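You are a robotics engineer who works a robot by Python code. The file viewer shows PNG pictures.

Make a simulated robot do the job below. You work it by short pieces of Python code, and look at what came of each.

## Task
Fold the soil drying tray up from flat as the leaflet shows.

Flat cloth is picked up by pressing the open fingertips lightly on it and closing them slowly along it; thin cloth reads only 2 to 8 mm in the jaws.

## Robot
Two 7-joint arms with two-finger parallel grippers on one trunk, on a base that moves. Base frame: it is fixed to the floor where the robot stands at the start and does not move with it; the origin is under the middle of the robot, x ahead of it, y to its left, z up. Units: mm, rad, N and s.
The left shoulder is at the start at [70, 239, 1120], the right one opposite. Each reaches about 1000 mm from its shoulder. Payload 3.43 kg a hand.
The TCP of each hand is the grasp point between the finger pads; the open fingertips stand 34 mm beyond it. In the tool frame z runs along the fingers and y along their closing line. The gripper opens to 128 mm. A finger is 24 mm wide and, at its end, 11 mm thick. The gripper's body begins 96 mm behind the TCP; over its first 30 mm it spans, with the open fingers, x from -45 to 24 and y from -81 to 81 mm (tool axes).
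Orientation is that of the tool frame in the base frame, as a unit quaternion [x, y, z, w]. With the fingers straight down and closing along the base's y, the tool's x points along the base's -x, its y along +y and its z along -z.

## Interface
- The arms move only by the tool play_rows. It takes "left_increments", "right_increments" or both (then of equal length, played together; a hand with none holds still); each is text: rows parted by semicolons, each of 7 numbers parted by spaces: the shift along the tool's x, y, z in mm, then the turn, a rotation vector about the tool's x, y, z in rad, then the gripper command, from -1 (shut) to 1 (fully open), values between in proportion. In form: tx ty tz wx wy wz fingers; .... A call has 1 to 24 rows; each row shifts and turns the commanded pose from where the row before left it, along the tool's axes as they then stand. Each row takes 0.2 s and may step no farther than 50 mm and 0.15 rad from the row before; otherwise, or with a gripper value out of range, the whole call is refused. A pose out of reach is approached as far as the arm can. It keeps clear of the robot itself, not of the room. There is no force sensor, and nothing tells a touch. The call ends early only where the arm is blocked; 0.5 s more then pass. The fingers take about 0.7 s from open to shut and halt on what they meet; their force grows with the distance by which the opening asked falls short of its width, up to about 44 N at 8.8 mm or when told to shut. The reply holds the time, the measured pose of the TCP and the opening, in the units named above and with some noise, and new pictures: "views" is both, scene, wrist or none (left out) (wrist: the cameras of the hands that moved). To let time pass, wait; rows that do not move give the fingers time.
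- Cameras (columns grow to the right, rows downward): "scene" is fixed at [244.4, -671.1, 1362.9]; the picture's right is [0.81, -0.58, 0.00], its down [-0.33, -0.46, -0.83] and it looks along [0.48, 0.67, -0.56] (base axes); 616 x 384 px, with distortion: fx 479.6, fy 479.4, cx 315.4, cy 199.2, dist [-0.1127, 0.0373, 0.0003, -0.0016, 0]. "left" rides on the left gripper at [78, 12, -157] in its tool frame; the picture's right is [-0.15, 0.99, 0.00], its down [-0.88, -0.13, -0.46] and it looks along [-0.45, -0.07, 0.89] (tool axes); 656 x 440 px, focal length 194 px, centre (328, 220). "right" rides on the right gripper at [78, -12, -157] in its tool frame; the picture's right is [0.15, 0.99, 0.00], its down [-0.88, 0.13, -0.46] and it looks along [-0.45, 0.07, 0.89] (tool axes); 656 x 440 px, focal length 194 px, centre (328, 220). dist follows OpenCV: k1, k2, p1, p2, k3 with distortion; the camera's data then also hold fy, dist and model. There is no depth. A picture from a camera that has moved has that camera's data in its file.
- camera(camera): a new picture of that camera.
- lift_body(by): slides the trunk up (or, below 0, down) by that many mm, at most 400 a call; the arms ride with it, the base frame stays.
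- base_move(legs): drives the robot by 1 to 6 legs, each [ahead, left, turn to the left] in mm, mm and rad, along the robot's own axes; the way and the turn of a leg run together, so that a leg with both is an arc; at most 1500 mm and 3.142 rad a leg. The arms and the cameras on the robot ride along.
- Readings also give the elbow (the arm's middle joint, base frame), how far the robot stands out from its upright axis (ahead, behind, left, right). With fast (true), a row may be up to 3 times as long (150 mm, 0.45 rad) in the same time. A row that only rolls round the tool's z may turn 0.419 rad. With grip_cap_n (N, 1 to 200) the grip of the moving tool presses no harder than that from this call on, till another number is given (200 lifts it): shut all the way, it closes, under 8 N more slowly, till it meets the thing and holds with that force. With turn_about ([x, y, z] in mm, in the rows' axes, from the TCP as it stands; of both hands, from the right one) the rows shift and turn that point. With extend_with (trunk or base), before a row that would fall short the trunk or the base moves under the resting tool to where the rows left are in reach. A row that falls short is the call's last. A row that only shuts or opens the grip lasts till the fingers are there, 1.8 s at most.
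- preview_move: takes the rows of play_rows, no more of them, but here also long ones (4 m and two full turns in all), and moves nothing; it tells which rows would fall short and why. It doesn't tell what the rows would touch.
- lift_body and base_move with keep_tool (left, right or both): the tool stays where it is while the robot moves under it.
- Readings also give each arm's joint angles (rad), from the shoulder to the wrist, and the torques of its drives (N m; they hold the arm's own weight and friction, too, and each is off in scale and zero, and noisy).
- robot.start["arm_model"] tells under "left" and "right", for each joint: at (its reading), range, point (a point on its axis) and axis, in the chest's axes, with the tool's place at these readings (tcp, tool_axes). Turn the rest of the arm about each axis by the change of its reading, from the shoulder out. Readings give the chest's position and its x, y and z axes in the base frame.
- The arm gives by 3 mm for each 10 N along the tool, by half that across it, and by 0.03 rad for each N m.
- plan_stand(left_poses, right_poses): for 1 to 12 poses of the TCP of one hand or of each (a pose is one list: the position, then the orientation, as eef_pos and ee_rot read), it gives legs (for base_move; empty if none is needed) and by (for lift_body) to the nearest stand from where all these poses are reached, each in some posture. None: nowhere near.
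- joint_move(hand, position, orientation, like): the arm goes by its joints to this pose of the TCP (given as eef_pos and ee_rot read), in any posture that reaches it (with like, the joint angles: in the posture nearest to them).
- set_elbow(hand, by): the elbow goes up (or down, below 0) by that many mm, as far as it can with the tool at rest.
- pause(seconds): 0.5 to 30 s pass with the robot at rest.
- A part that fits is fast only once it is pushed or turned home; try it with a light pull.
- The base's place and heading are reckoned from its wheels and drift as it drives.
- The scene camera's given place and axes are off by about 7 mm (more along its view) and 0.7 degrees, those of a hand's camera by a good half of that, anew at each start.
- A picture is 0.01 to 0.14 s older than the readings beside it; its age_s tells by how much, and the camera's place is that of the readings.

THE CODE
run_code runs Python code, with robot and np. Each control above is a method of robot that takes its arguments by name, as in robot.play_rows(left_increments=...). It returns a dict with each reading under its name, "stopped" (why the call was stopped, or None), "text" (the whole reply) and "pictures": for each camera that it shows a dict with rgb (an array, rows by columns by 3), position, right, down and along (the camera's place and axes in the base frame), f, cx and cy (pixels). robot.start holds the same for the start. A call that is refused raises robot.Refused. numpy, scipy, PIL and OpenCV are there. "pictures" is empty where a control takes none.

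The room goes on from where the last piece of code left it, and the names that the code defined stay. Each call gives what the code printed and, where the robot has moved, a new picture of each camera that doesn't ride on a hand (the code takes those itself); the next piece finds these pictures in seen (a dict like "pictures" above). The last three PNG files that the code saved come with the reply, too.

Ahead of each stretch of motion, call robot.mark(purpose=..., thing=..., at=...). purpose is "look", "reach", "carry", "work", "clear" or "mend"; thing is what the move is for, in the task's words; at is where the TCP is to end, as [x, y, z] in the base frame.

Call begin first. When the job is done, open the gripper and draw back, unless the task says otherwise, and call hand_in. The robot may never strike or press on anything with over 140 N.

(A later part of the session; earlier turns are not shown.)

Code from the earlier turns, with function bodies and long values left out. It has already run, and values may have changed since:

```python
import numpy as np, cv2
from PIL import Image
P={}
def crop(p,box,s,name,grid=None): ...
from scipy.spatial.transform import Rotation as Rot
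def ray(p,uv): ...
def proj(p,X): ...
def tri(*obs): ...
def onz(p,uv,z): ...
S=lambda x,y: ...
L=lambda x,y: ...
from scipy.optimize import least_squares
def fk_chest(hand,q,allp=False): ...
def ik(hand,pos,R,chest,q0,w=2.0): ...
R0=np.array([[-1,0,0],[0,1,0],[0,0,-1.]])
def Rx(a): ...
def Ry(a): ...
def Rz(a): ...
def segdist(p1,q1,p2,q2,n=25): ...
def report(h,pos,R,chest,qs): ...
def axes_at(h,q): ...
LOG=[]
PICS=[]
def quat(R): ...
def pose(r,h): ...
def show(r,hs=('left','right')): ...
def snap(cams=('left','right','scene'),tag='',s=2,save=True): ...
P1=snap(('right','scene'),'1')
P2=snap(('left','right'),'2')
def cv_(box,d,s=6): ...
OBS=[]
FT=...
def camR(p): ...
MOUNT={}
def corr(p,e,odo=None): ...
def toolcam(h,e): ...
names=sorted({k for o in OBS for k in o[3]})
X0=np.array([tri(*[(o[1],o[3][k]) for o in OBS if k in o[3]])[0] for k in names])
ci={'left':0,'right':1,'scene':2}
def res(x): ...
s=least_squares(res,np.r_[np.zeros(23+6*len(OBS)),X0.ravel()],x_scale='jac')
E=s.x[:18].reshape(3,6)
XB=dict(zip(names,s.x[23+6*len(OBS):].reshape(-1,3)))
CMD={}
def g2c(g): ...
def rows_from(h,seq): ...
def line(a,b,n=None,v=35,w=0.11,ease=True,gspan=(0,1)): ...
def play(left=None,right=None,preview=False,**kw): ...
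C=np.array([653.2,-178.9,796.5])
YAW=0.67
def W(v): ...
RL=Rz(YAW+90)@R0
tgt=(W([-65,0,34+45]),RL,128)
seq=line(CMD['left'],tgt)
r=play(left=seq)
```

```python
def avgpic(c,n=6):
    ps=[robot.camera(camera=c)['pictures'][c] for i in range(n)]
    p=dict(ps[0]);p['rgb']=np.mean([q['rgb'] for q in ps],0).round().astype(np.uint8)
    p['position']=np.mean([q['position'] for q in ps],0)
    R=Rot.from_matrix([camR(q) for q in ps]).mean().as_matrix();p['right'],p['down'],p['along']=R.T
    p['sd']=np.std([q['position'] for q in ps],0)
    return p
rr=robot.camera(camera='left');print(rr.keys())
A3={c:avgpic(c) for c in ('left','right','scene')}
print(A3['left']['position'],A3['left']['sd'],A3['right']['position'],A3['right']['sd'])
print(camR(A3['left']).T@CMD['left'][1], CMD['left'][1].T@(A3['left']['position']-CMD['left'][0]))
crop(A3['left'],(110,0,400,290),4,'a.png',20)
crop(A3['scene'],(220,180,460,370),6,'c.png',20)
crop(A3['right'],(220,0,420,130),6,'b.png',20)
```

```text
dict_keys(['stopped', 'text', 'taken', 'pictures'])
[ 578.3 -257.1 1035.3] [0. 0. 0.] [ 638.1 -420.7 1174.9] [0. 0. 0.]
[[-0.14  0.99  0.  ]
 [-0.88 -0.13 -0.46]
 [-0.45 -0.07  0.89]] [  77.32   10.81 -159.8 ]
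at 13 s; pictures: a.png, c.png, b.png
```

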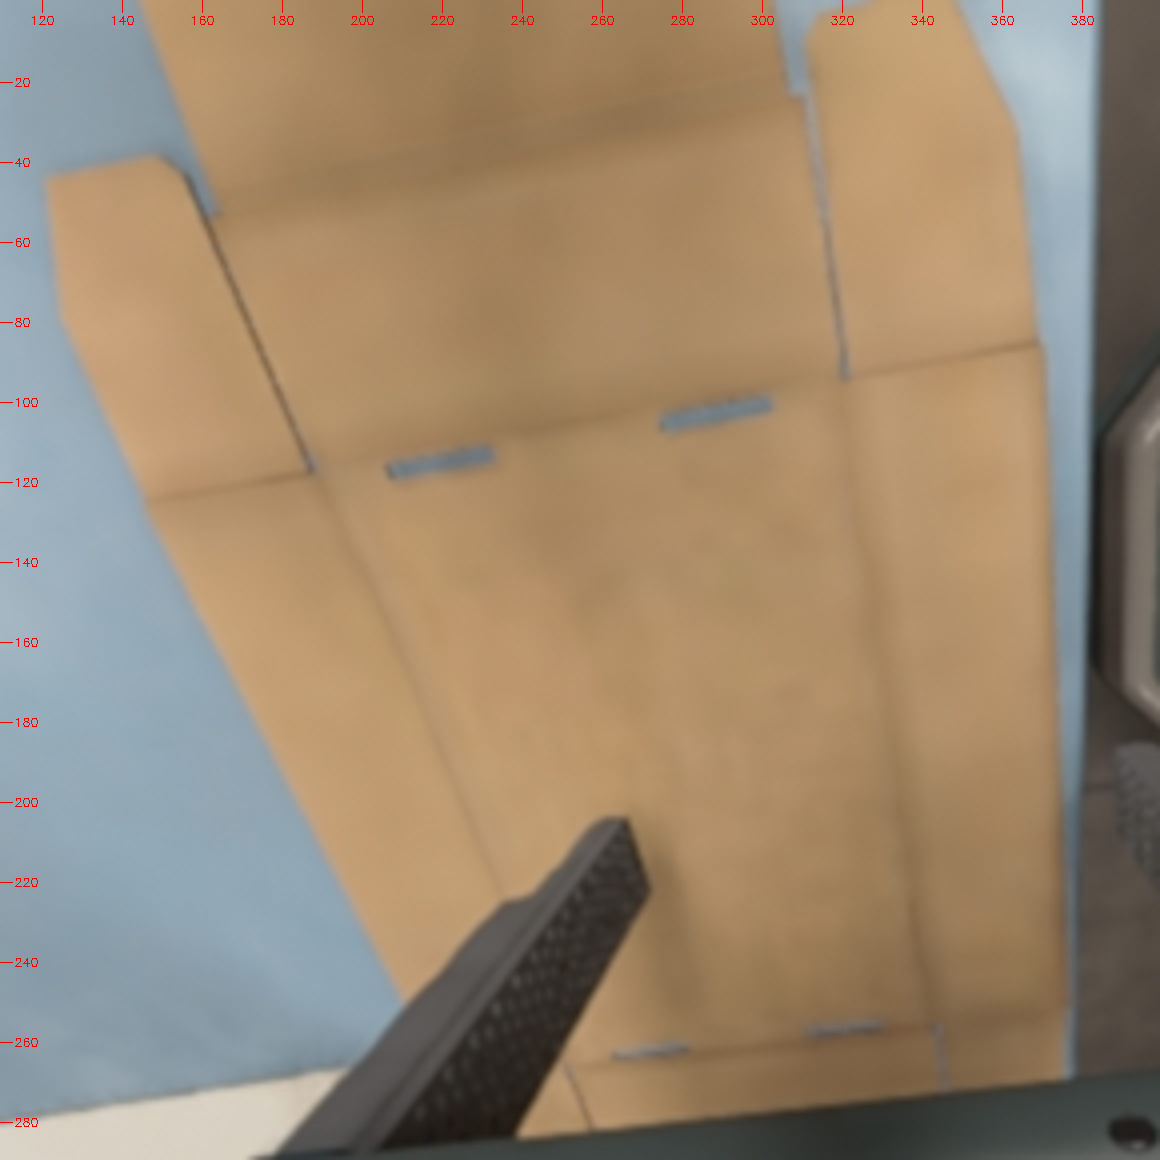

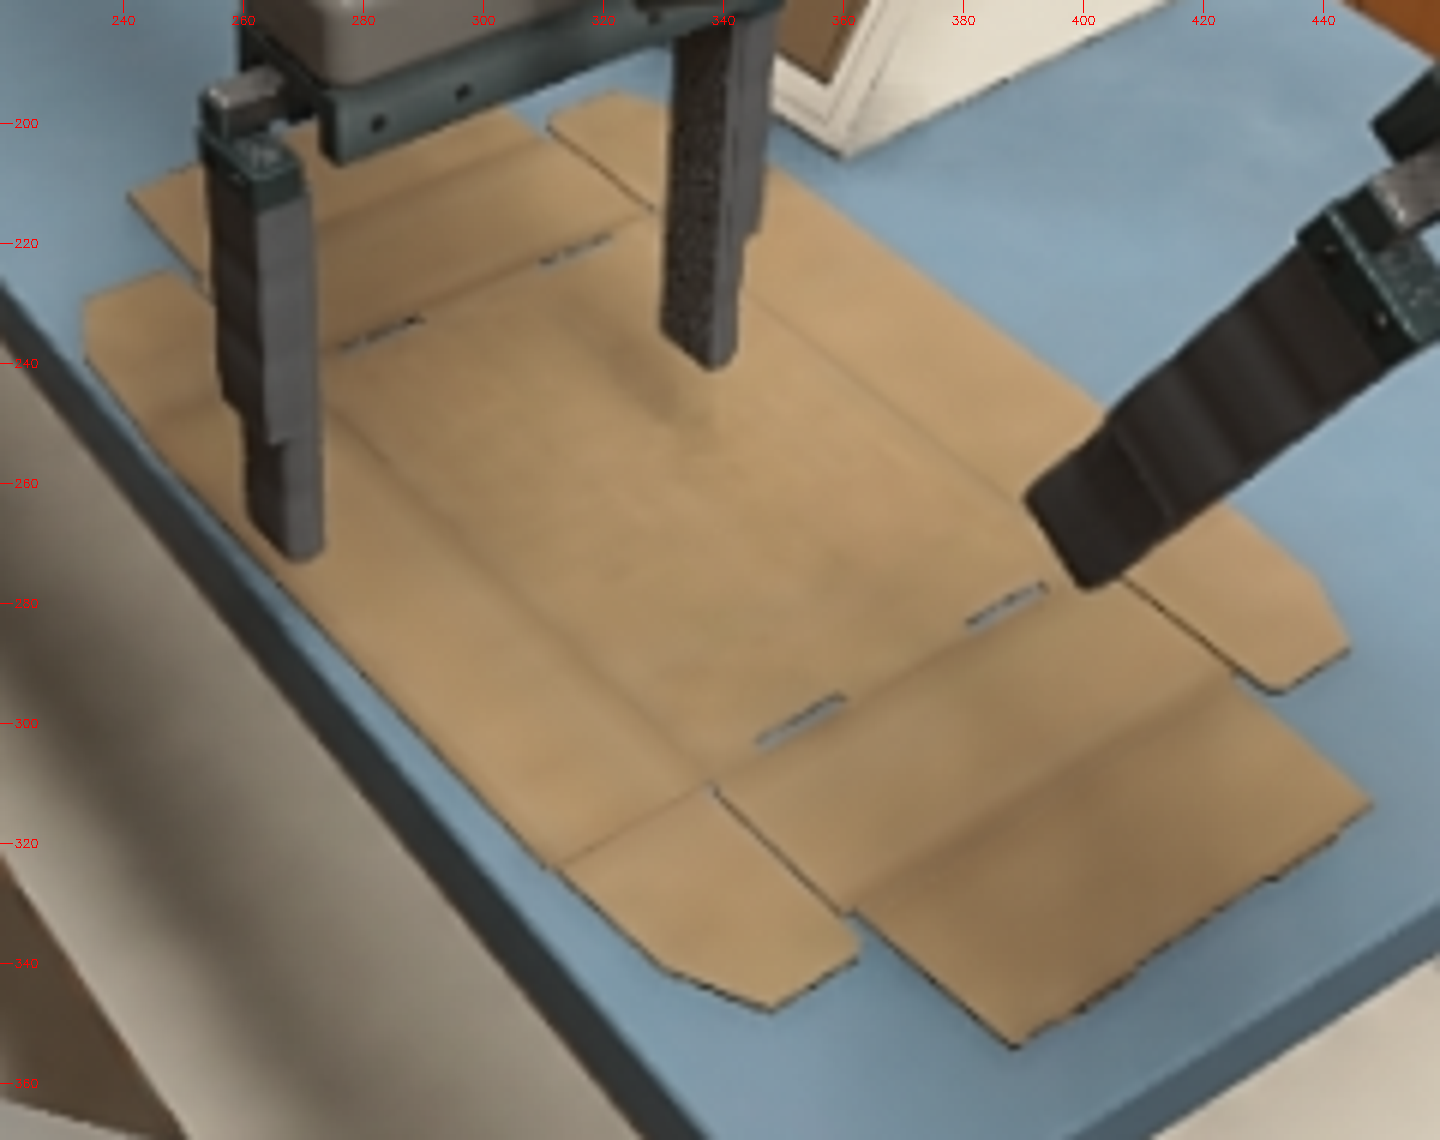

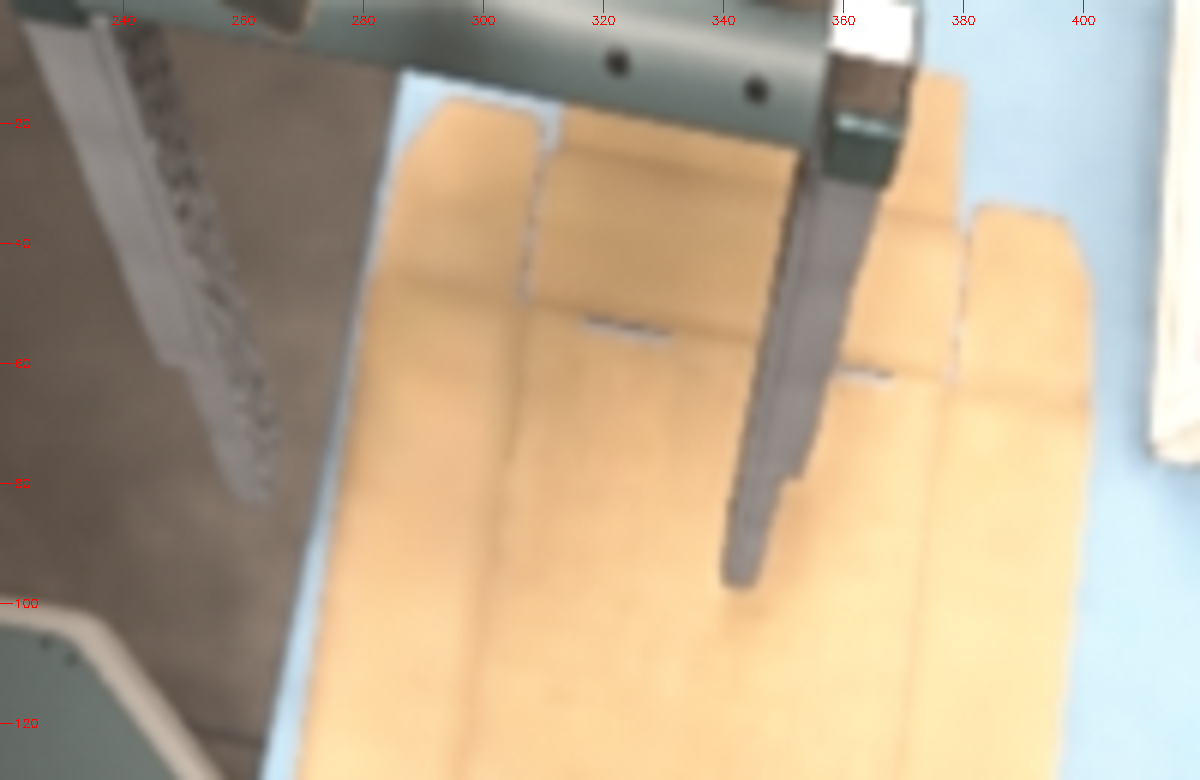

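```python
OBS.append(('left',A3['left'],1,cv_((110,0),dict(bRN=(846,379),bRF=(313,471),wRN=(1043,342),wRF=(144,501),eRF=(46,179),sRN=(716,413),sRF=(441,463),sLN=(846,1029),sLF=(652,1051),bLN=(937,1026),bLF=(568,1066),wLN=(1068,1010)),4)))
pL,RLm=pose(r,'left')
KNOWN=[(3,pL+RLm@np.array([12,-69,34.]),cv_((220,180),{0:(718,369)})[0]),(3,pL+RLm@np.array([12,69,34.]),cv_((220,180),{0:(305,560)})[0]),(1,pL+RLm@np.array([12,-69,34.]),cv_((220,0),{0:(738,587)})[0])]
def res(x):
    E=x[:18].reshape(3,6);odo=x[18:21];pc=x[21:23];PE=x[23:23+6*len(OBS)].reshape(-1,6);X=x[23+6*len(OBS):].reshape(-1,3);out=[];qs=[]
    for j,(c,p,after,d) in enumerate(OBS):
        q=corr(p,E[ci[c]]+PE[j],None if after else odo)
        if c!='scene': q['cx']=q['cx']+pc[0];q['cy']=q['cy']+pc[1]
        qs.append(q)
        ks=list(d);out.append(((proj(q,X[[names.index(k) for k in ks]])-np.array([d[k] for k in ks]))/0.4).ravel())
        out.append(PE[j]/(np.array([.7,.7,.7,.003,.003,.003]) if c!='scene' else 1e-4))
    for j,Xk,uv in KNOWN: out.append((proj(qs[j],Xk)[0]-uv)/0.8)
    for h in FT:
        q=toolcam(h,E[ci[h]]);q['cx']+=pc[0];q['cy']+=pc[1]
        out.append(((proj(q,list(FT[h].keys()))-np.array(list(FT[h].values())))/0.7).ravel())
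    out+= [E[0]/np.array([2.5,2.5,5]+[.005]*3),E[1]/np.array([2.5,2.5,5]+[.005]*3),E[2]/np.array([5,5,9]+[.009]*3),odo/np.array([3,3,.004]),(pc+0.25)/0.3]
    zb=X[[names.index(k) for k in names if k[0] in 'bsiwe'],2];out.append((zb-zb.mean())/0.4)
    return np.concatenate(out)
s=least_squares(res,np.r_[np.zeros(23+6*len(OBS)),X0.ravel()],x_scale='jac')
E=s.x[:18].reshape(3,6);PC=s.x[21:23];print(E[:,:3],np.degrees(E[:,3:]),s.x[18:23],'rms',np.sqrt(np.mean(s.fun**2)))
PE=s.x[23:23+6*len(OBS)].reshape(-1,6);print(np.c_[PE[:,:3],np.degrees(PE[:,3:])])
XB=dict(zip(names,s.x[23+6*len(OBS):].reshape(-1,3)))
for k in names:print(k,XB[k])
def fix(c,p,extra=0):
    q=corr(p,E[ci[c]]+extra)
    if c!='scene':q['cx']=q['cx']+PC[0];q['cy']=q['cy']+PC[1]
    return q
q=fix('left',A3['left'],PE[5]);zt=XB['bRN'][2]
for nm,(x,y) in dict(tableedge1=(1100,0),tableedge2=(1083,780),tableedge3=(1076,1070),wall_mid=(1060,780),bridge_outN=(803,96),innerN=(789,96),bridge_outF=(207,217),innerF=(219,215),br1=(600,140),br2=(596,112),slotN_a=(660,416),slotN_b=(662,433),slotN_c=(773,395),slotN_d=(774,411),earFtip=(158,154),earFch=(186,174),earFtop=(62,322),earNtop=(1018,135),creaseN=(880,620),creaseF=(400,650)).items():
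    print(nm,onz(q,(110+x/4-.5,y/4-.5),zt))
```

```text
[[-0.03 -1.69  0.49]
 [ 1.53  3.73 10.02]
 [ 0.27  2.82 -1.65]] [[-0.16 -0.21  0.03]
 [-0.16  0.09 -0.09]
 [-0.32  1.07 -0.82]] [ 0.67  1.05  0.   -0.13 -0.21] rms 0.6721458382601349
[[-0.13 -0.01 -0.1  -0.02 -0.04  0.05]
 [ 0.2  -0.29 -0.39  0.13  0.06  0.01]
 [ 0.29 -0.17  0.24 -0.01  0.06 -0.  ]
 [ 0.    0.   -0.   -0.    0.   -0.  ]
 [-0.2  -0.17 -0.15  0.03 -0.09 -0.  ]
 [-0.28 -1.1   0.07  0.2  -0.09 -0.01]]
bLF [724.81 -75.36 799.91]
bLN [580.39 -76.57 800.11]
bRF [ 727.18 -281.85  800.27]
bRN [ 583.28 -283.64  800.03]
eLF [756.47  -8.66 800.24]
eLN [546.43 -10.88 800.19]
eRF [ 761.29 -347.07  799.97]
eRN [ 550.77 -349.67  800.08]
iLF [715.64  33.46 800.1 ]
iLN [585.52  32.01 800.04]
iRF [ 721.83 -390.09  799.97]
iRN [ 590.96 -391.26  800.06]
leaf [796.22 -86.8  800.35]
sLF [689.68 -78.14 800.15]
sLN [614.25 -79.06 800.21]
sRF [ 692.65 -279.39  800.15]
sRN [ 617.41 -280.46  800.2 ]
tRN [ 517.28 -415.43  795.01]
wLF [773.64 -73.34 799.99]
wLN [531.32 -77.66 800.39]
wRF [ 776.4  -281.31  800.18]
wRN [ 533.58 -284.13  800.38]
tableedge1 [ 519.14 -343.39  800.03]
tableedge2 [ 524.78 -166.91  800.03]
tableedge3 [528.85 -47.74 800.03]
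wall_mid [ 532.01 -167.88  800.03]
bridge_outN [ 584.66 -337.11  800.03]
innerN [ 587.75 -337.54  800.03]
bridge_outF [ 727.74 -335.5   800.03]
innerF [ 724.74 -335.46  800.03]
br1 [ 631.71 -336.12  800.03]
br2 [ 631.21 -340.83  800.03]
slotN_a [ 632.22 -281.78  800.03]
slotN_b [ 632.69 -277.99  800.03]
slotN_c [ 602.26 -282.37  800.03]
slotN_d [ 602.69 -278.88  800.03]
earFtip [ 732.96 -347.59  800.03]
earFch [ 728.48 -343.43  800.03]
earFtop [ 774.23 -321.36  800.03]
earNtop [ 537.55 -324.05  800.03]
creaseN [ 582.31 -223.86  800.03]
creaseF [ 723.72 -234.42  800.03]
at 13 s; pictures: none, as the robot has not moved
```

```python
C=np.array([653.9,-179.35,798.3]);YAW=0.73
def RW(M):return Rz(YAW)@M
RLb=Rz(90)@R0
robot.mark(purpose='reach',thing='near long wall of the tray',at=[float(v) for v in W([-61.5,0,33])])
a=(W([-62,0,34+6]),RW(Ry(-0.6)@RLb),128)
b=(W([-62,0,34-2.0]),RW(Ry(-0.6)@RLb),128)
seq=line(CMD['left'],a,n=4)+line(a,b,n=3)
r=play(left=seq)
print(CMD['left'][0])
def look(tag,boxL=(150,60,450,290),boxR=(220,0,440,230),boxS=(220,160,460,370),sL=4,sR=4,sS=5,n=2):
    out={c:avgpic(c,n) for c in ('left','right','scene')}
    PICS.append((tag,out))
    crop(out['left'],boxL,sL,f'L_{tag}.png',20);crop(out['right'],boxR,sR,f'R_{tag}.png',20);crop(out['scene'],boxS,sS,f'S_{tag}.png',20)
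    return out
A4=look('4')
```

```text
left t 15.1 pos [ 590.8 -179.7  834.7] err [-1.11  0.44  4.4 ] rot err deg [-0.   -0.05  0.08] gap 128.0 / 128.0 
   q [1.599, 0.229, -1.737, 1.868, -1.609, 1.41, 0.086] tau [22.03, -3.16, 9.2, -0.67, 0.44, -0.32, 0.14]
[ 591.91 -180.14  830.3 ]
at 15 s; pictures: scene, L_4.png, R_4.png, S_4.png
```

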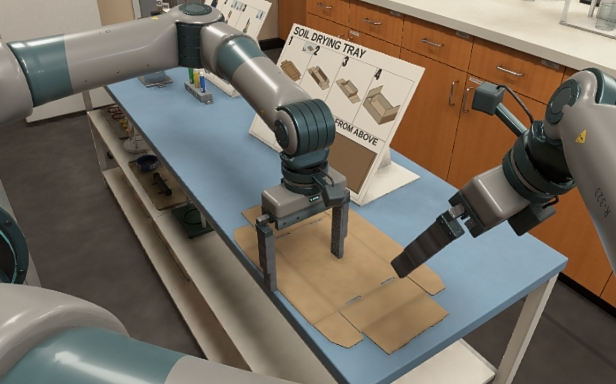

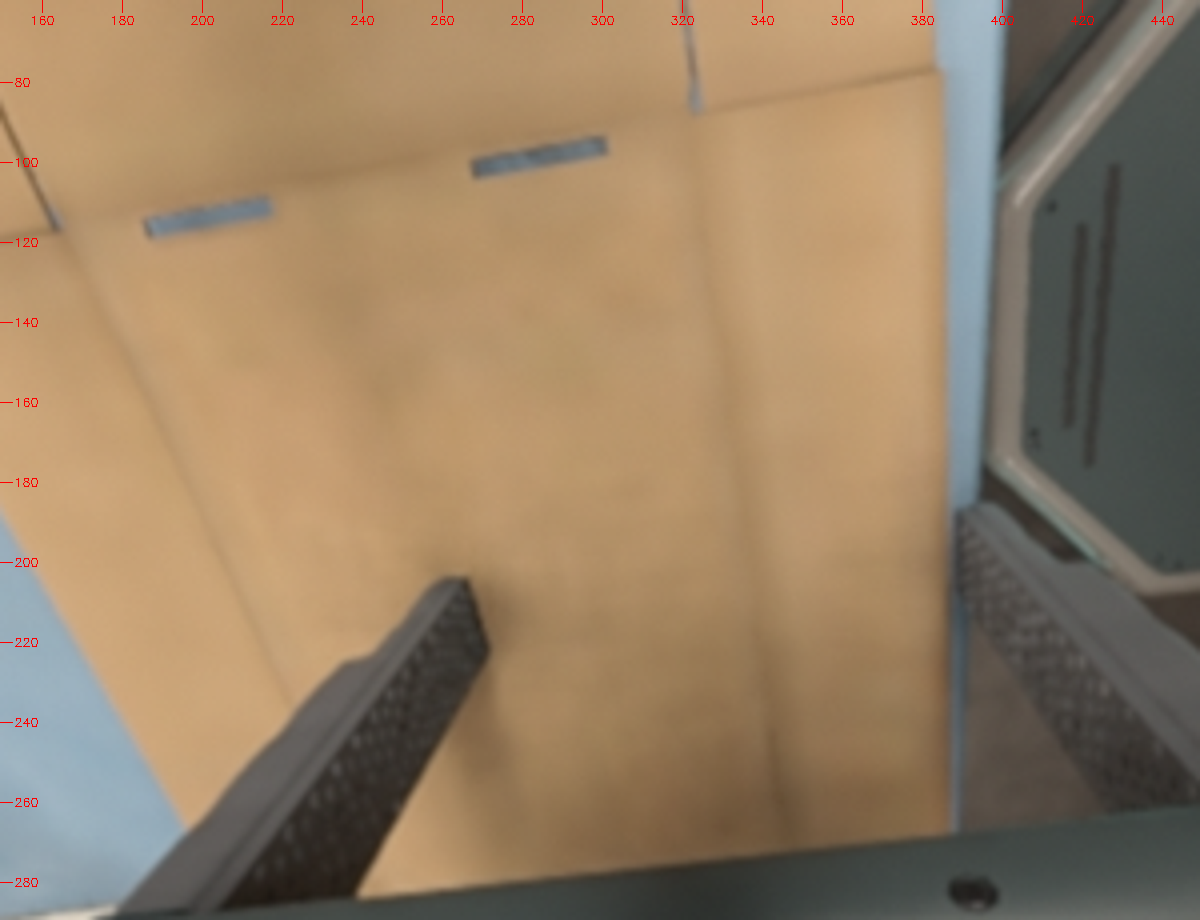

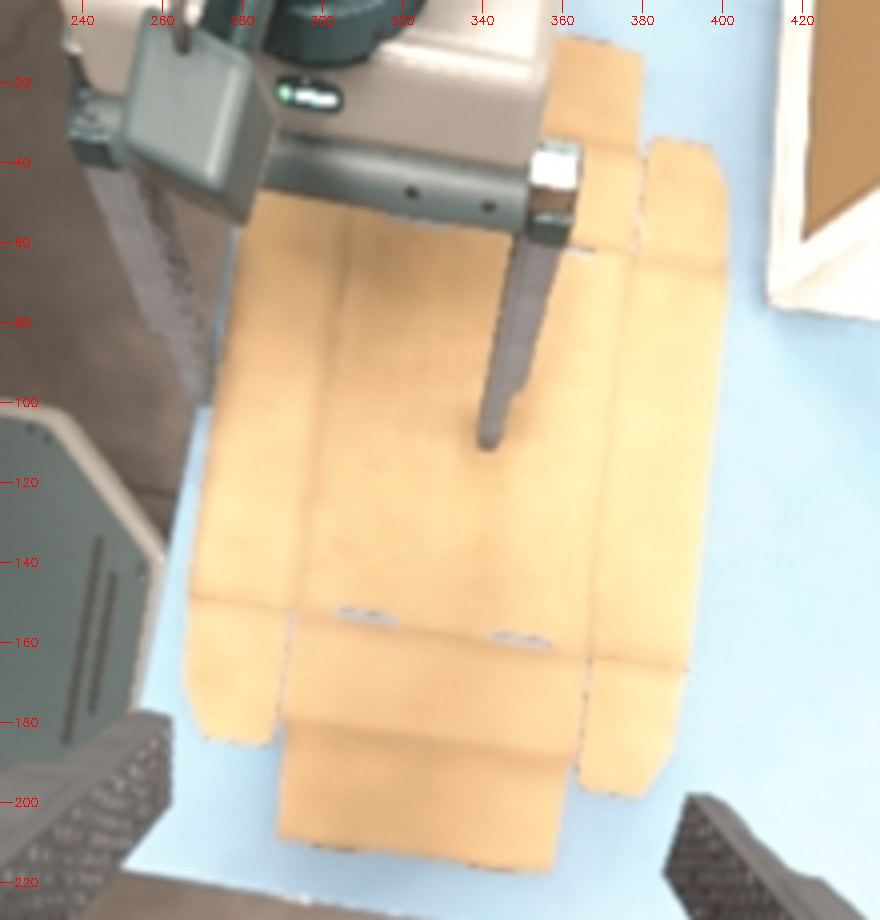

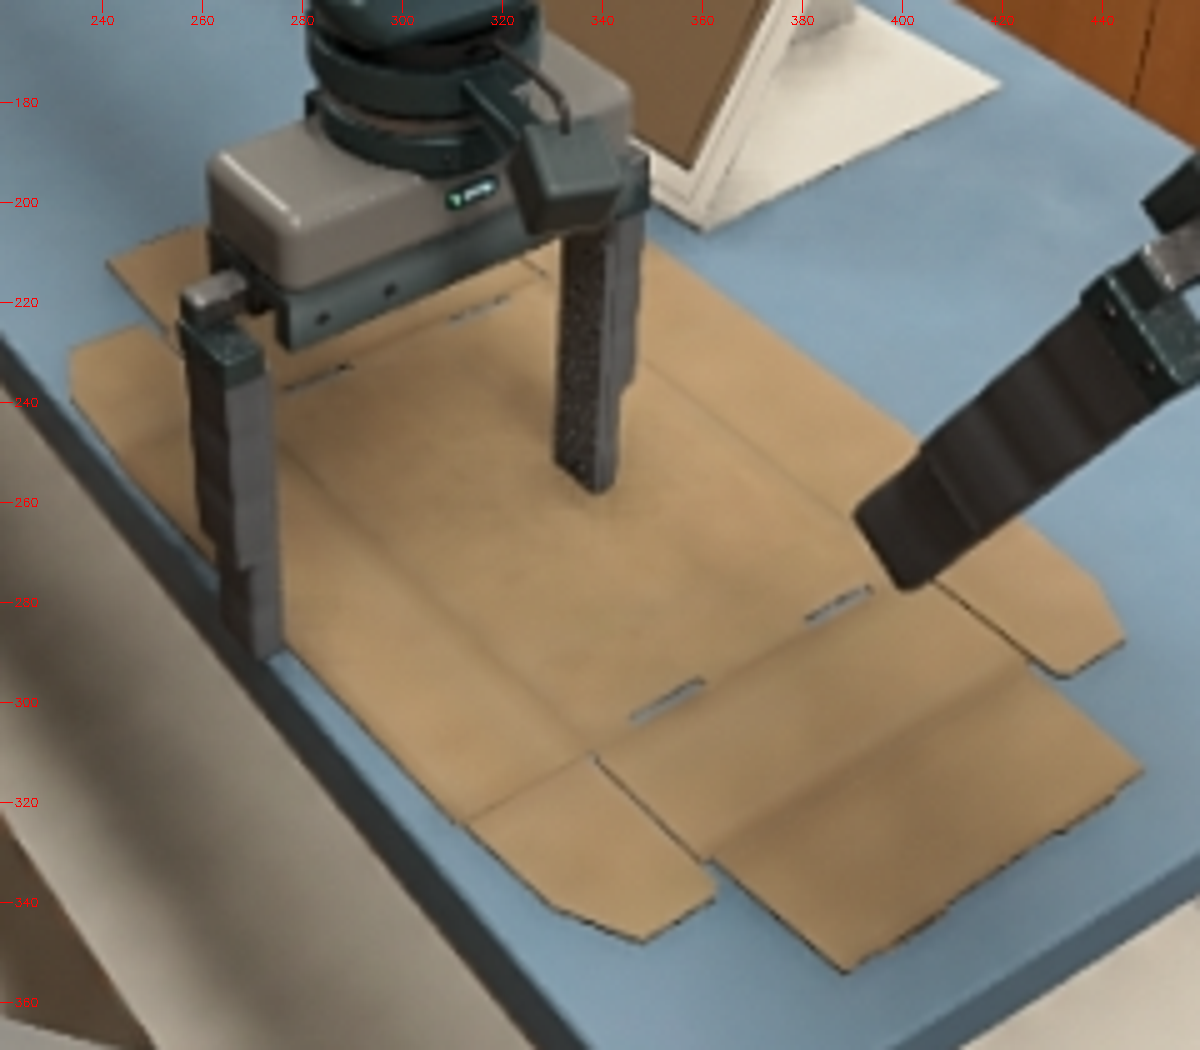

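```python
ZT=800.0;TH=1.5;C[2]=ZT
q=fix('left',A4['left'])
pts={nm:onz(q,(150+x/4-.5,60+y/4-.5),ZT+TH) for nm,(x,y) in dict(edge=(948,555),wRN=(943,66),bRN=(696,112),bRF=(57,231),sRN=(540,158),sRF=(209,217),crease=(757,600)).items()}
for k,v in pts.items():print(k,v,Rz(-YAW)@(v-C))
def foldpose(O,u,Rv,phi,g,Bu,Bz,gcmd=None,tk=10.):
    # O crease point on the table, u inward unit vector, Rv upright hand; the inner fingertip's heel is at (Bu,Bz)
    z=np.array([0,0,1.]);ph=np.radians(phi)
    f=-np.sin(ph)*u-np.cos(ph)*z;c=np.cos(ph)*u-np.sin(ph)*z
    tcp=O+Bu*u+Bz*z-34*f-(g/2+tk)*c
    return (tcp,Rot.from_rotvec(np.cross(z,u)*ph).as_matrix()@Rv,g if gcmd is None else gcmd)
def edgefollow(th,Bu,h=50.,tk=10.):
    t=np.radians(th);a=Bu+h*np.cos(t);b=h*np.sin(t)
    return np.degrees(np.arctan2(b,a)),np.hypot(a,b)-tk
O=W([-72,0,0]);u=Rz(YAW)@np.array([1.,0,0]);Rv=RW(RLb)
Bu=(CMD['left'][0]+CMD['left'][1]@np.array([0,-74,34.])-O)@u;print('Bu',Bu)
for th in range(0,131,10):print(th,np.round(edgefollow(th,Bu),1))
```

```text
edge [ 530.99 -179.62  801.5 ] [-122.91    1.29    1.5 ]
wRN [ 532.28 -284.06  801.5 ] [-122.94 -103.16    1.5 ]
bRN [ 582.04 -283.24  801.5 ] [ -73.18 -102.96    1.5 ]
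bRF [ 724.63 -280.87  801.5 ] [  69.44 -102.41    1.5 ]
sRN [ 615.63 -279.76  801.5 ] [-39.55 -99.91   1.5 ]
sRF [ 689.92 -278.89  801.5 ] [ 34.75 -99.99   1.5 ]
crease [ 581.53 -173.11  801.5 ] [-72.28   7.17   1.5 ]
Bu 84.35198319300022
0 [  0.  124.4]
10 [  3.7 123.9]
20 [  7.4 122.4]
30 [ 11.1 120.1]
40 [ 14.7 116.8]
50 [ 18.2 112.6]
60 [ 21.6 107.6]
70 [ 24.8 101.8]
80 [27.9 95.3]
90 [30.7 88.1]
100 [33.1 80.3]
110 [34.9 72. ]
120 [36.1 63.5]
130 [36.3 54.8]
at 15 s; pictures: none, as the robot has not moved
```

```python
robot.mark(purpose='work',thing='near long wall of the tray',at=[640.,-179.,845.])
Bz=-4.5
seq=[foldpose(O,u,Rv,-0.6,126,Bu,-3.5,116),foldpose(O,u,Rv,-0.6,123.5,Bu,Bz,116),foldpose(O,u,Rv,-0.6,123.5,Bu,Bz,116),foldpose(O,u,Rv,-0.4,123.5,Bu,Bz,116)]
for th,gc in [(6,116),(15,116),(26,112.5),(37,109),(44,106)]:
    ph,g=edgefollow(th,Bu);seq.append(foldpose(O,u,Rv,ph+1,g-0.8,Bu,Bz,gc))
r=play(left=seq,grip_cap_n=8)
A5=look('5')
```

```text
left t 17.4 pos [ 610.4 -179.3  852.2] err [-1.61  0.58  4.44] rot err deg [-0.14 -0.44 -0.05] gap 106.3 / 106 
   q [1.56, 0.206, -1.669, 1.573, -1.297, 1.524, -0.211] tau [24.19, -2.07, 9.17, -1.62, -0.36, -0.32, 0.12]
at 17 s; pictures: scene, L_5.png, R_5.png, S_5.png
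```

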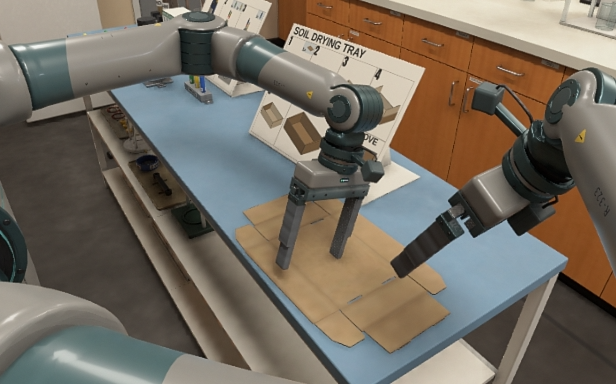

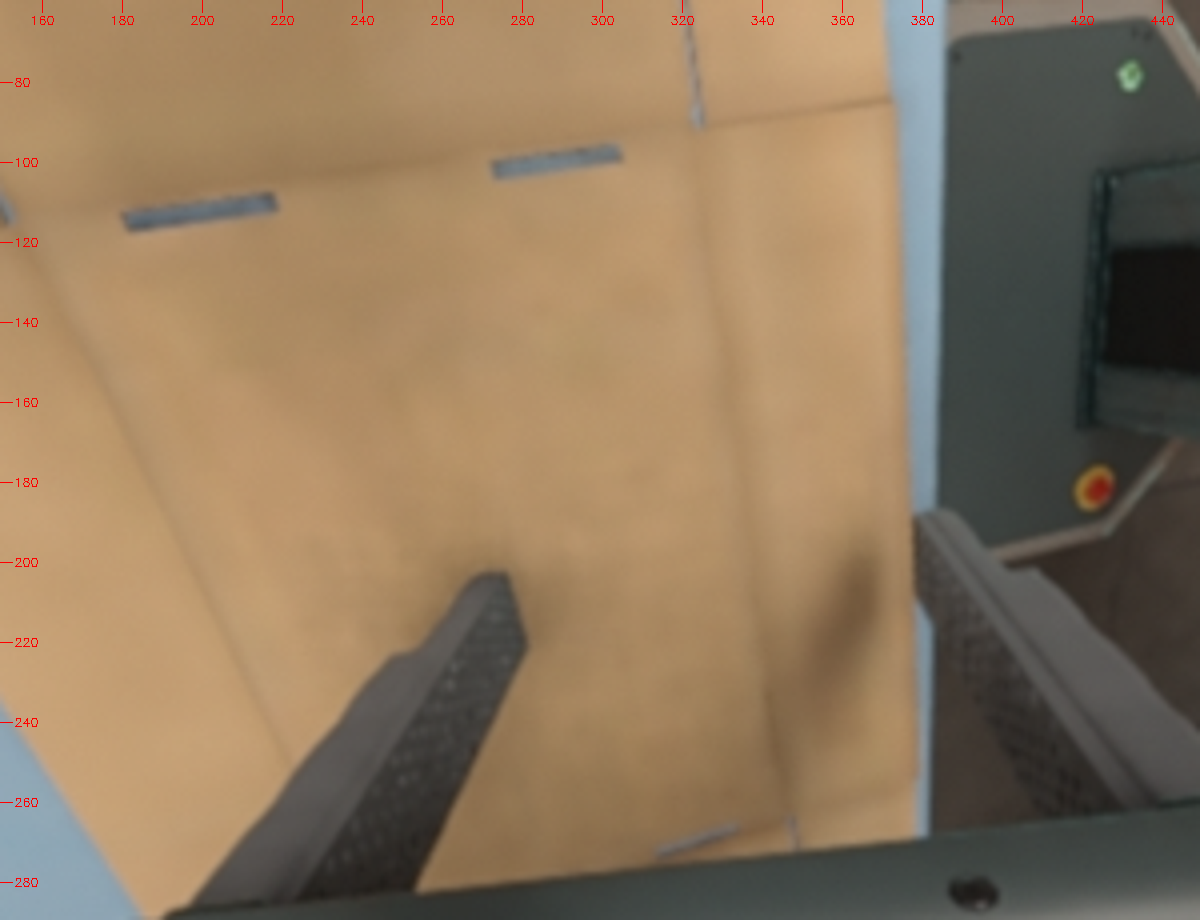

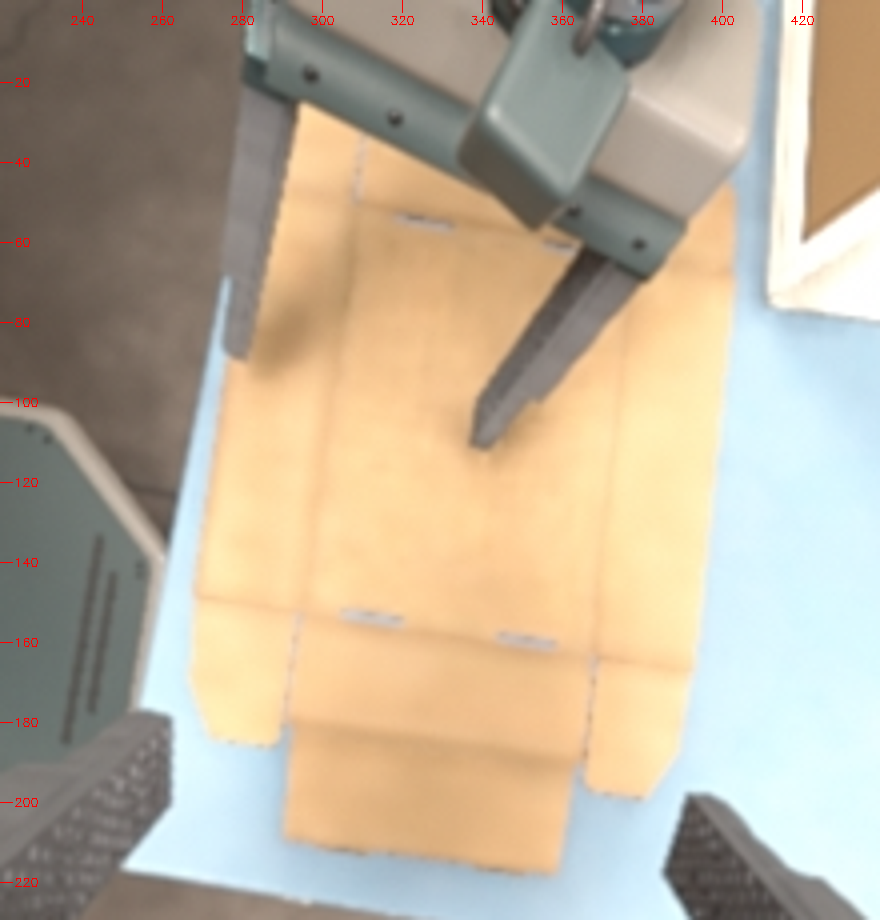

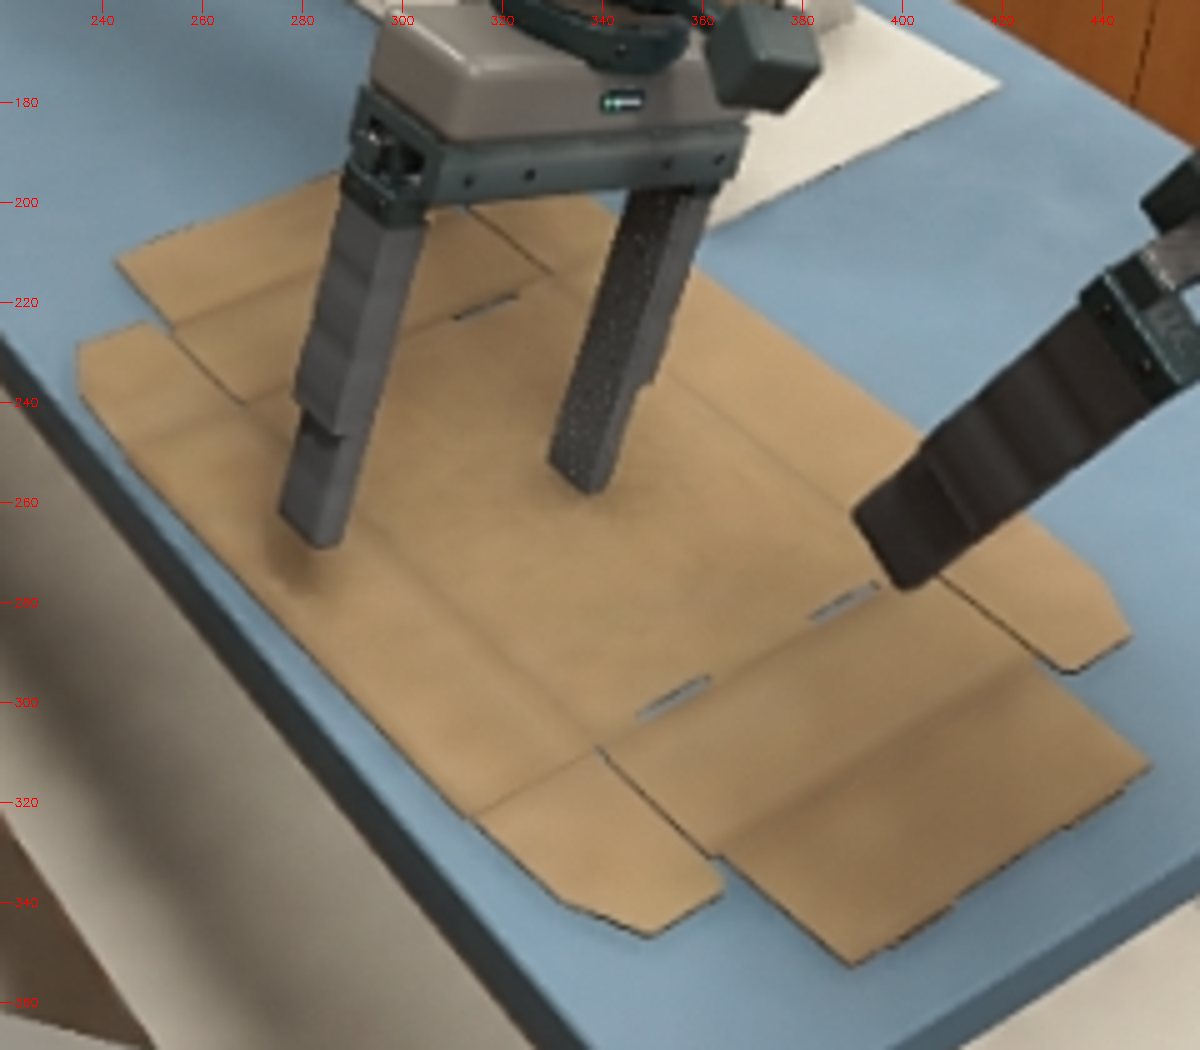

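```python
A_=71.6;B_=103.0;HW=49.8;HE=52.3;BR=4.7;HI=50.8
def frames(st):
    # st: x,y,yaw, wall angles N,F; ear angles RN,RF,LN,LF; end angles R,L; bridge R,L; inner R,L (degrees)
    T0=np.eye(4);T0[:3,:3]=Rz(st['yaw'])@Ry(st.get('ty',0))@Rx(st.get('tx',0));T0[:3,3]=[st['x'],st['y'],ZT+TH/2+st.get('dz',0)]
    def H(R,t):
        T=np.eye(4);T[:3,:3]=R;T[:3,3]=t;return T
    F={'base':T0}
    for w,sx in (('N',-1),('F',1)):
        F['w'+w]=T0@H(Ry(-sx*st.get('w'+w,0)),[sx*A_,0,0])
        for e,sy in (('R',-1),('L',1)):
            F['e'+e+w]=F['w'+w]@H(Rx(sy*st.get('e'+e+w,0)),[0,sy*B_,0])
    for e,sy in (('R',-1),('L',1)):
        F['o'+e]=T0@H(Rx(sy*st.get('o'+e,0)),[0,sy*B_,0])
        i=st.get('i'+e,0);b=st.get('b'+e,i/2)
        F['b'+e]=F['o'+e]@H(Rx(sy*b),[0,sy*HE,0])
        F['i'+e]=F['b'+e]@H(Rx(sy*(i-b)),[0,sy*BR,0])
    return F
def polys():
    Pp={'base':[[(-A_,-B_),(A_,-B_),(A_,B_),(-A_,B_)]]}
    for sx in (-1,1):
        for sy in (-1,1): Pp['base'].append([(sx*22.5,sy*97.9),(sx*52.3,sy*97.9),(sx*52.3,sy*101.9),(sx*22.5,sy*101.9)])
    for w,sx in (('N',-1),('F',1)):
        Pp['w'+w]=[[(0,-B_),(sx*HW,-B_),(sx*HW,B_),(0,B_)]]
        for e,sy in (('R',-1),('L',1)): Pp['e'+e+w]=[[(sx*x,sy*y) for x,y in [(0.8,0),(48.8,0),(46.5,40),(33.5,65.7),(5,65.7),(0.8,61)]]]
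    for e,sy in (('R',-1),('L',1)):
        Pp['o'+e]=[[(-71,0),(71,0),(71,sy*HE),(-71,sy*HE)]];Pp['b'+e]=[[(-68,0),(68,0),(68,sy*BR),(-68,sy*BR)]]
        Pp['i'+e]=[[(-68,0),(68,0),(65.2,sy*HI),(-65.2,sy*HI)]]
    return Pp
def mp(st,panel,xy,z=0.):return (frames(st)[panel]@np.array([xy[0],xy[1],z,1.]))[:3]
def feat(st,k):
    t=k[0];sy=-1 if k[1]=='R' else 1;sx=-1 if k[2]=='N' else 1
    if t=='b':return mp(st,'base',(sx*A_,sy*B_),TH/2)
    if t=='s':return mp(st,'base',(sx*37.4,sy*99.9),TH/2)
    if t=='w':return mp(st,'w'+k[2],(sx*HW,sy*B_))
    if t=='e':return mp(st,'e'+k[1:],(sx*33.5,sy*65.7))
    if t=='c':return mp(st,'e'+k[1:],(sx*46.5,sy*40))
    if t=='d':return mp(st,'e'+k[1:],(sx*5,sy*65.7))
    if t=='i':return mp(st,'i'+k[1],(sx*65.2,sy*HI))
    if t=='o':return mp(st,'o'+k[1],(sx*71,sy*HE))
    if t=='j':return mp(st,'i'+k[1],(sx*68,0))
def overlay(c,p,st,box,s,name,extra=None):
    q=fix(c,p);im=Image.fromarray(p['rgb']).crop(box);a=np.array(im.resize((im.width*s,im.height*s),Image.BICUBIC))
    F=frames(st)
    for k,pl in polys().items():
        for poly in pl:
            X=np.array([(F[k]@np.array([x,y,0,1.]))[:3] for x,y in poly])
            if ((X-q['position'])@q['along']).min()<20:continue
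            uv=(proj(q,X)-np.array(box[:2])+0.5)*s
            cv2.polylines(a,[np.round(uv*16).astype(np.int32)],True,(255,0,0) if k[0] in 'we' else (0,0,255),1,cv2.LINE_AA,4)
    if extra is not None:
        for uv in (proj(q,extra)-np.array(box[:2])+0.5)*s: cv2.circle(a,tuple(int(v) for v in uv),3,(0,255,0),-1)
    Image.fromarray(a).save(name)
def fitst(st,free,obs):
    def f(x):
        s2=dict(st);s2.update(zip(free,x));o=[]
        for c,p,d in obs:
            q=fix(c,p);o.append((proj(q,[feat(s2,k) for k in d])-np.array(list(d.values()))).ravel())
        return np.concatenate(o)
    s=least_squares(f,[st.get(k,0) for k in free]);s2=dict(st);s2.update(zip(free,s.x))
    print({k:round(float(v),1) for k,v in s2.items()},'rms px',np.sqrt(np.mean(s.fun**2)).round(2),'max',np.abs(s.fun).max().round(1));return s2
ST=dict(x=653.9,y=-179.35,yaw=0.73)
o5L=('left',A5['left'],cv_((150,60),dict(bRN=(699,128),wRN=(893,98),sRN=(557,162),sRF=(200,212),bRF=(10,222),bLN=(791,818),wLN=(918,778),sLN=(697,842)),4))
o5S=('scene',A5['scene'],cv_((220,160),dict(bRN=(597,748),wRN=(468,818),iRN=(851,966),iRF=(1153,765),eRN=(649,936),eRF=(1133,635),iLN=(114,261),bLN=(246,404),bLF=(554,274),sRN=(674,697),sRF=(845,601),sLF=(486,307)),5))
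o5R=('right',A5['right'],cv_((220,0),dict(bRN=(302,612),bRF=(595,657),iRN=(284,837),iRF=(559,875),sRN=(372,617),sRF=(526,641),sLN=(424,221),wRN=(194,595),wRF=(693,669)),4))
for o in (o5L,o5S,o5R): fitst(ST,['x','y','yaw'],[o])
ST=fitst(ST,['x','y','yaw','wN'],[o5L,o5S,o5R])
overlay('scene',A5['scene'],ST,(220,160,460,370),5,'a.png');overlay('right',A5['right'],ST,(220,0,440,230),4,'b.png')
```

```text
{'x': 655.2, 'y': -178.1, 'yaw': 0.7} rms px 0.29 max 0.6
{'x': 656.1, 'y': -180.2, 'yaw': 0.7} rms px 0.26 max 0.6
{'x': 655.9, 'y': -181.2, 'yaw': 0.6} rms px 0.3 max 0.5
{'x': 655.6, 'y': -179.0, 'yaw': 0.7, 'wN': 0.7} rms px 0.76 max 1.6
at 17 s; pictures: a.png, b.png
```

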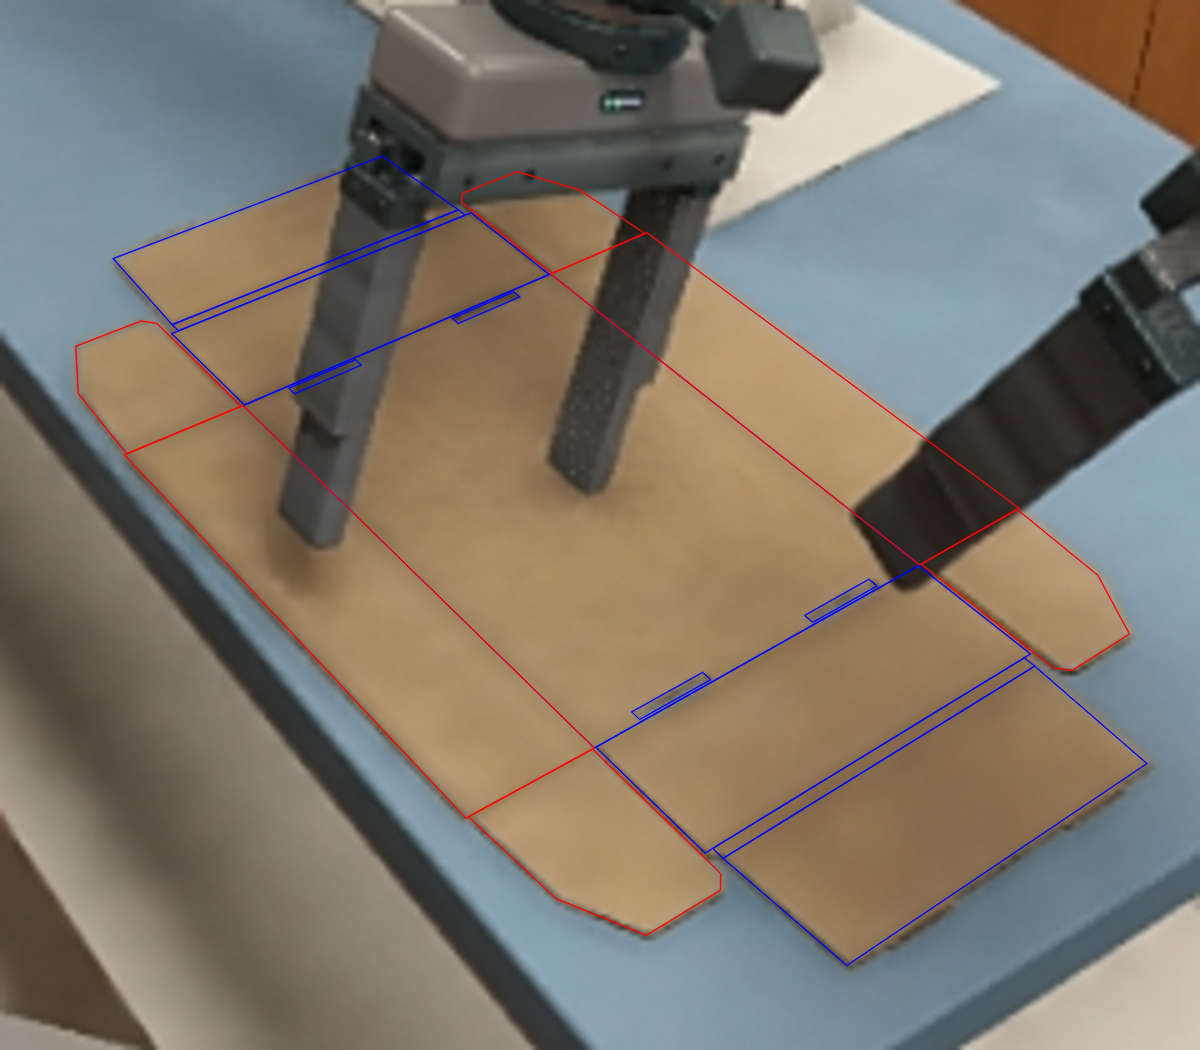

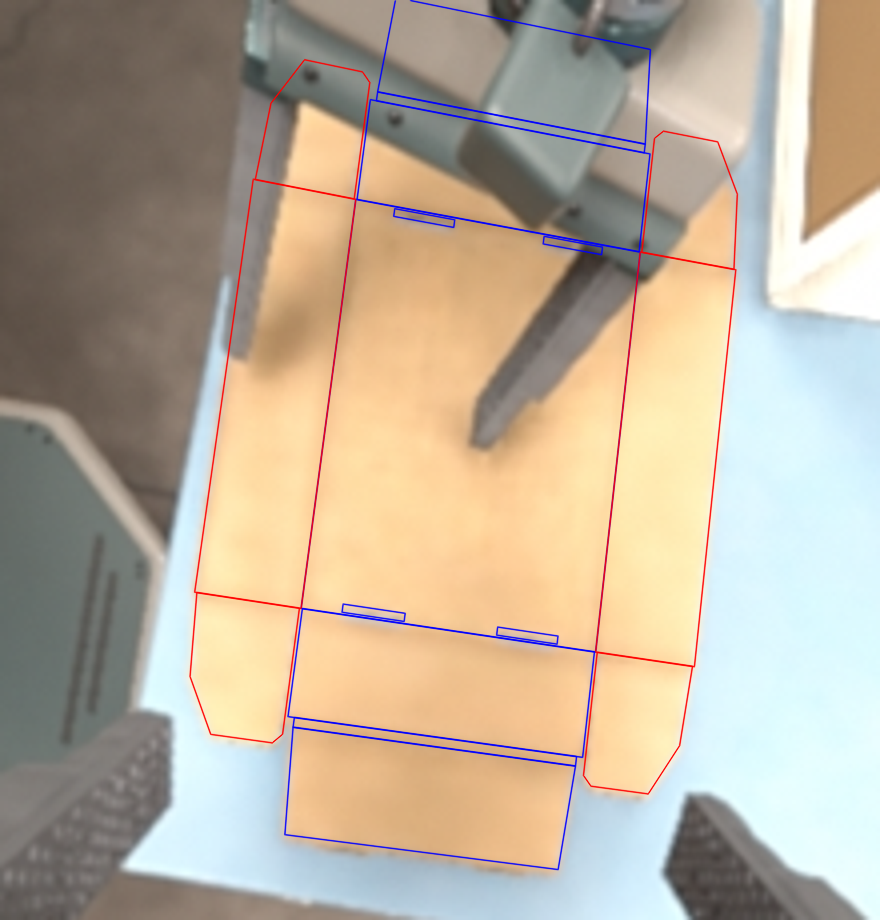

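```python
robot.mark(purpose='mend',thing='near long wall of the tray',at=[566.,-180.,838.])
C=np.array([655.7,-179.5,ZT]);YAW=0.7
O=W([-A_,0,0])
seq=[]
for s_,ph,g in [(0.1,15.5,109.5),(0.35,12,113),(0.65,8.5,116),(0.9,5.5,119),(1,3.5,122.2)]:
    seq.append(foldpose(O,u,Rv,ph,g,78.3-28.5*s_,-3.6))
r=play(left=seq)
A6=look('6')
```

```text
left t 18.8 pos [ 566.4 -180.3  839.6] err [1.38 0.32 4.92] rot err deg [ 0.04 -0.91  0.24] gap 122.8 / 122.2 
   q [1.602, 0.229, -1.731, 1.904, -1.55, 1.408, 0.113] tau [21.0, -3.33, 9.36, 0.21, 1.23, -0.38, 0.09]
at 19 s; pictures: scene, L_6.png, R_6.png, S_6.png
```

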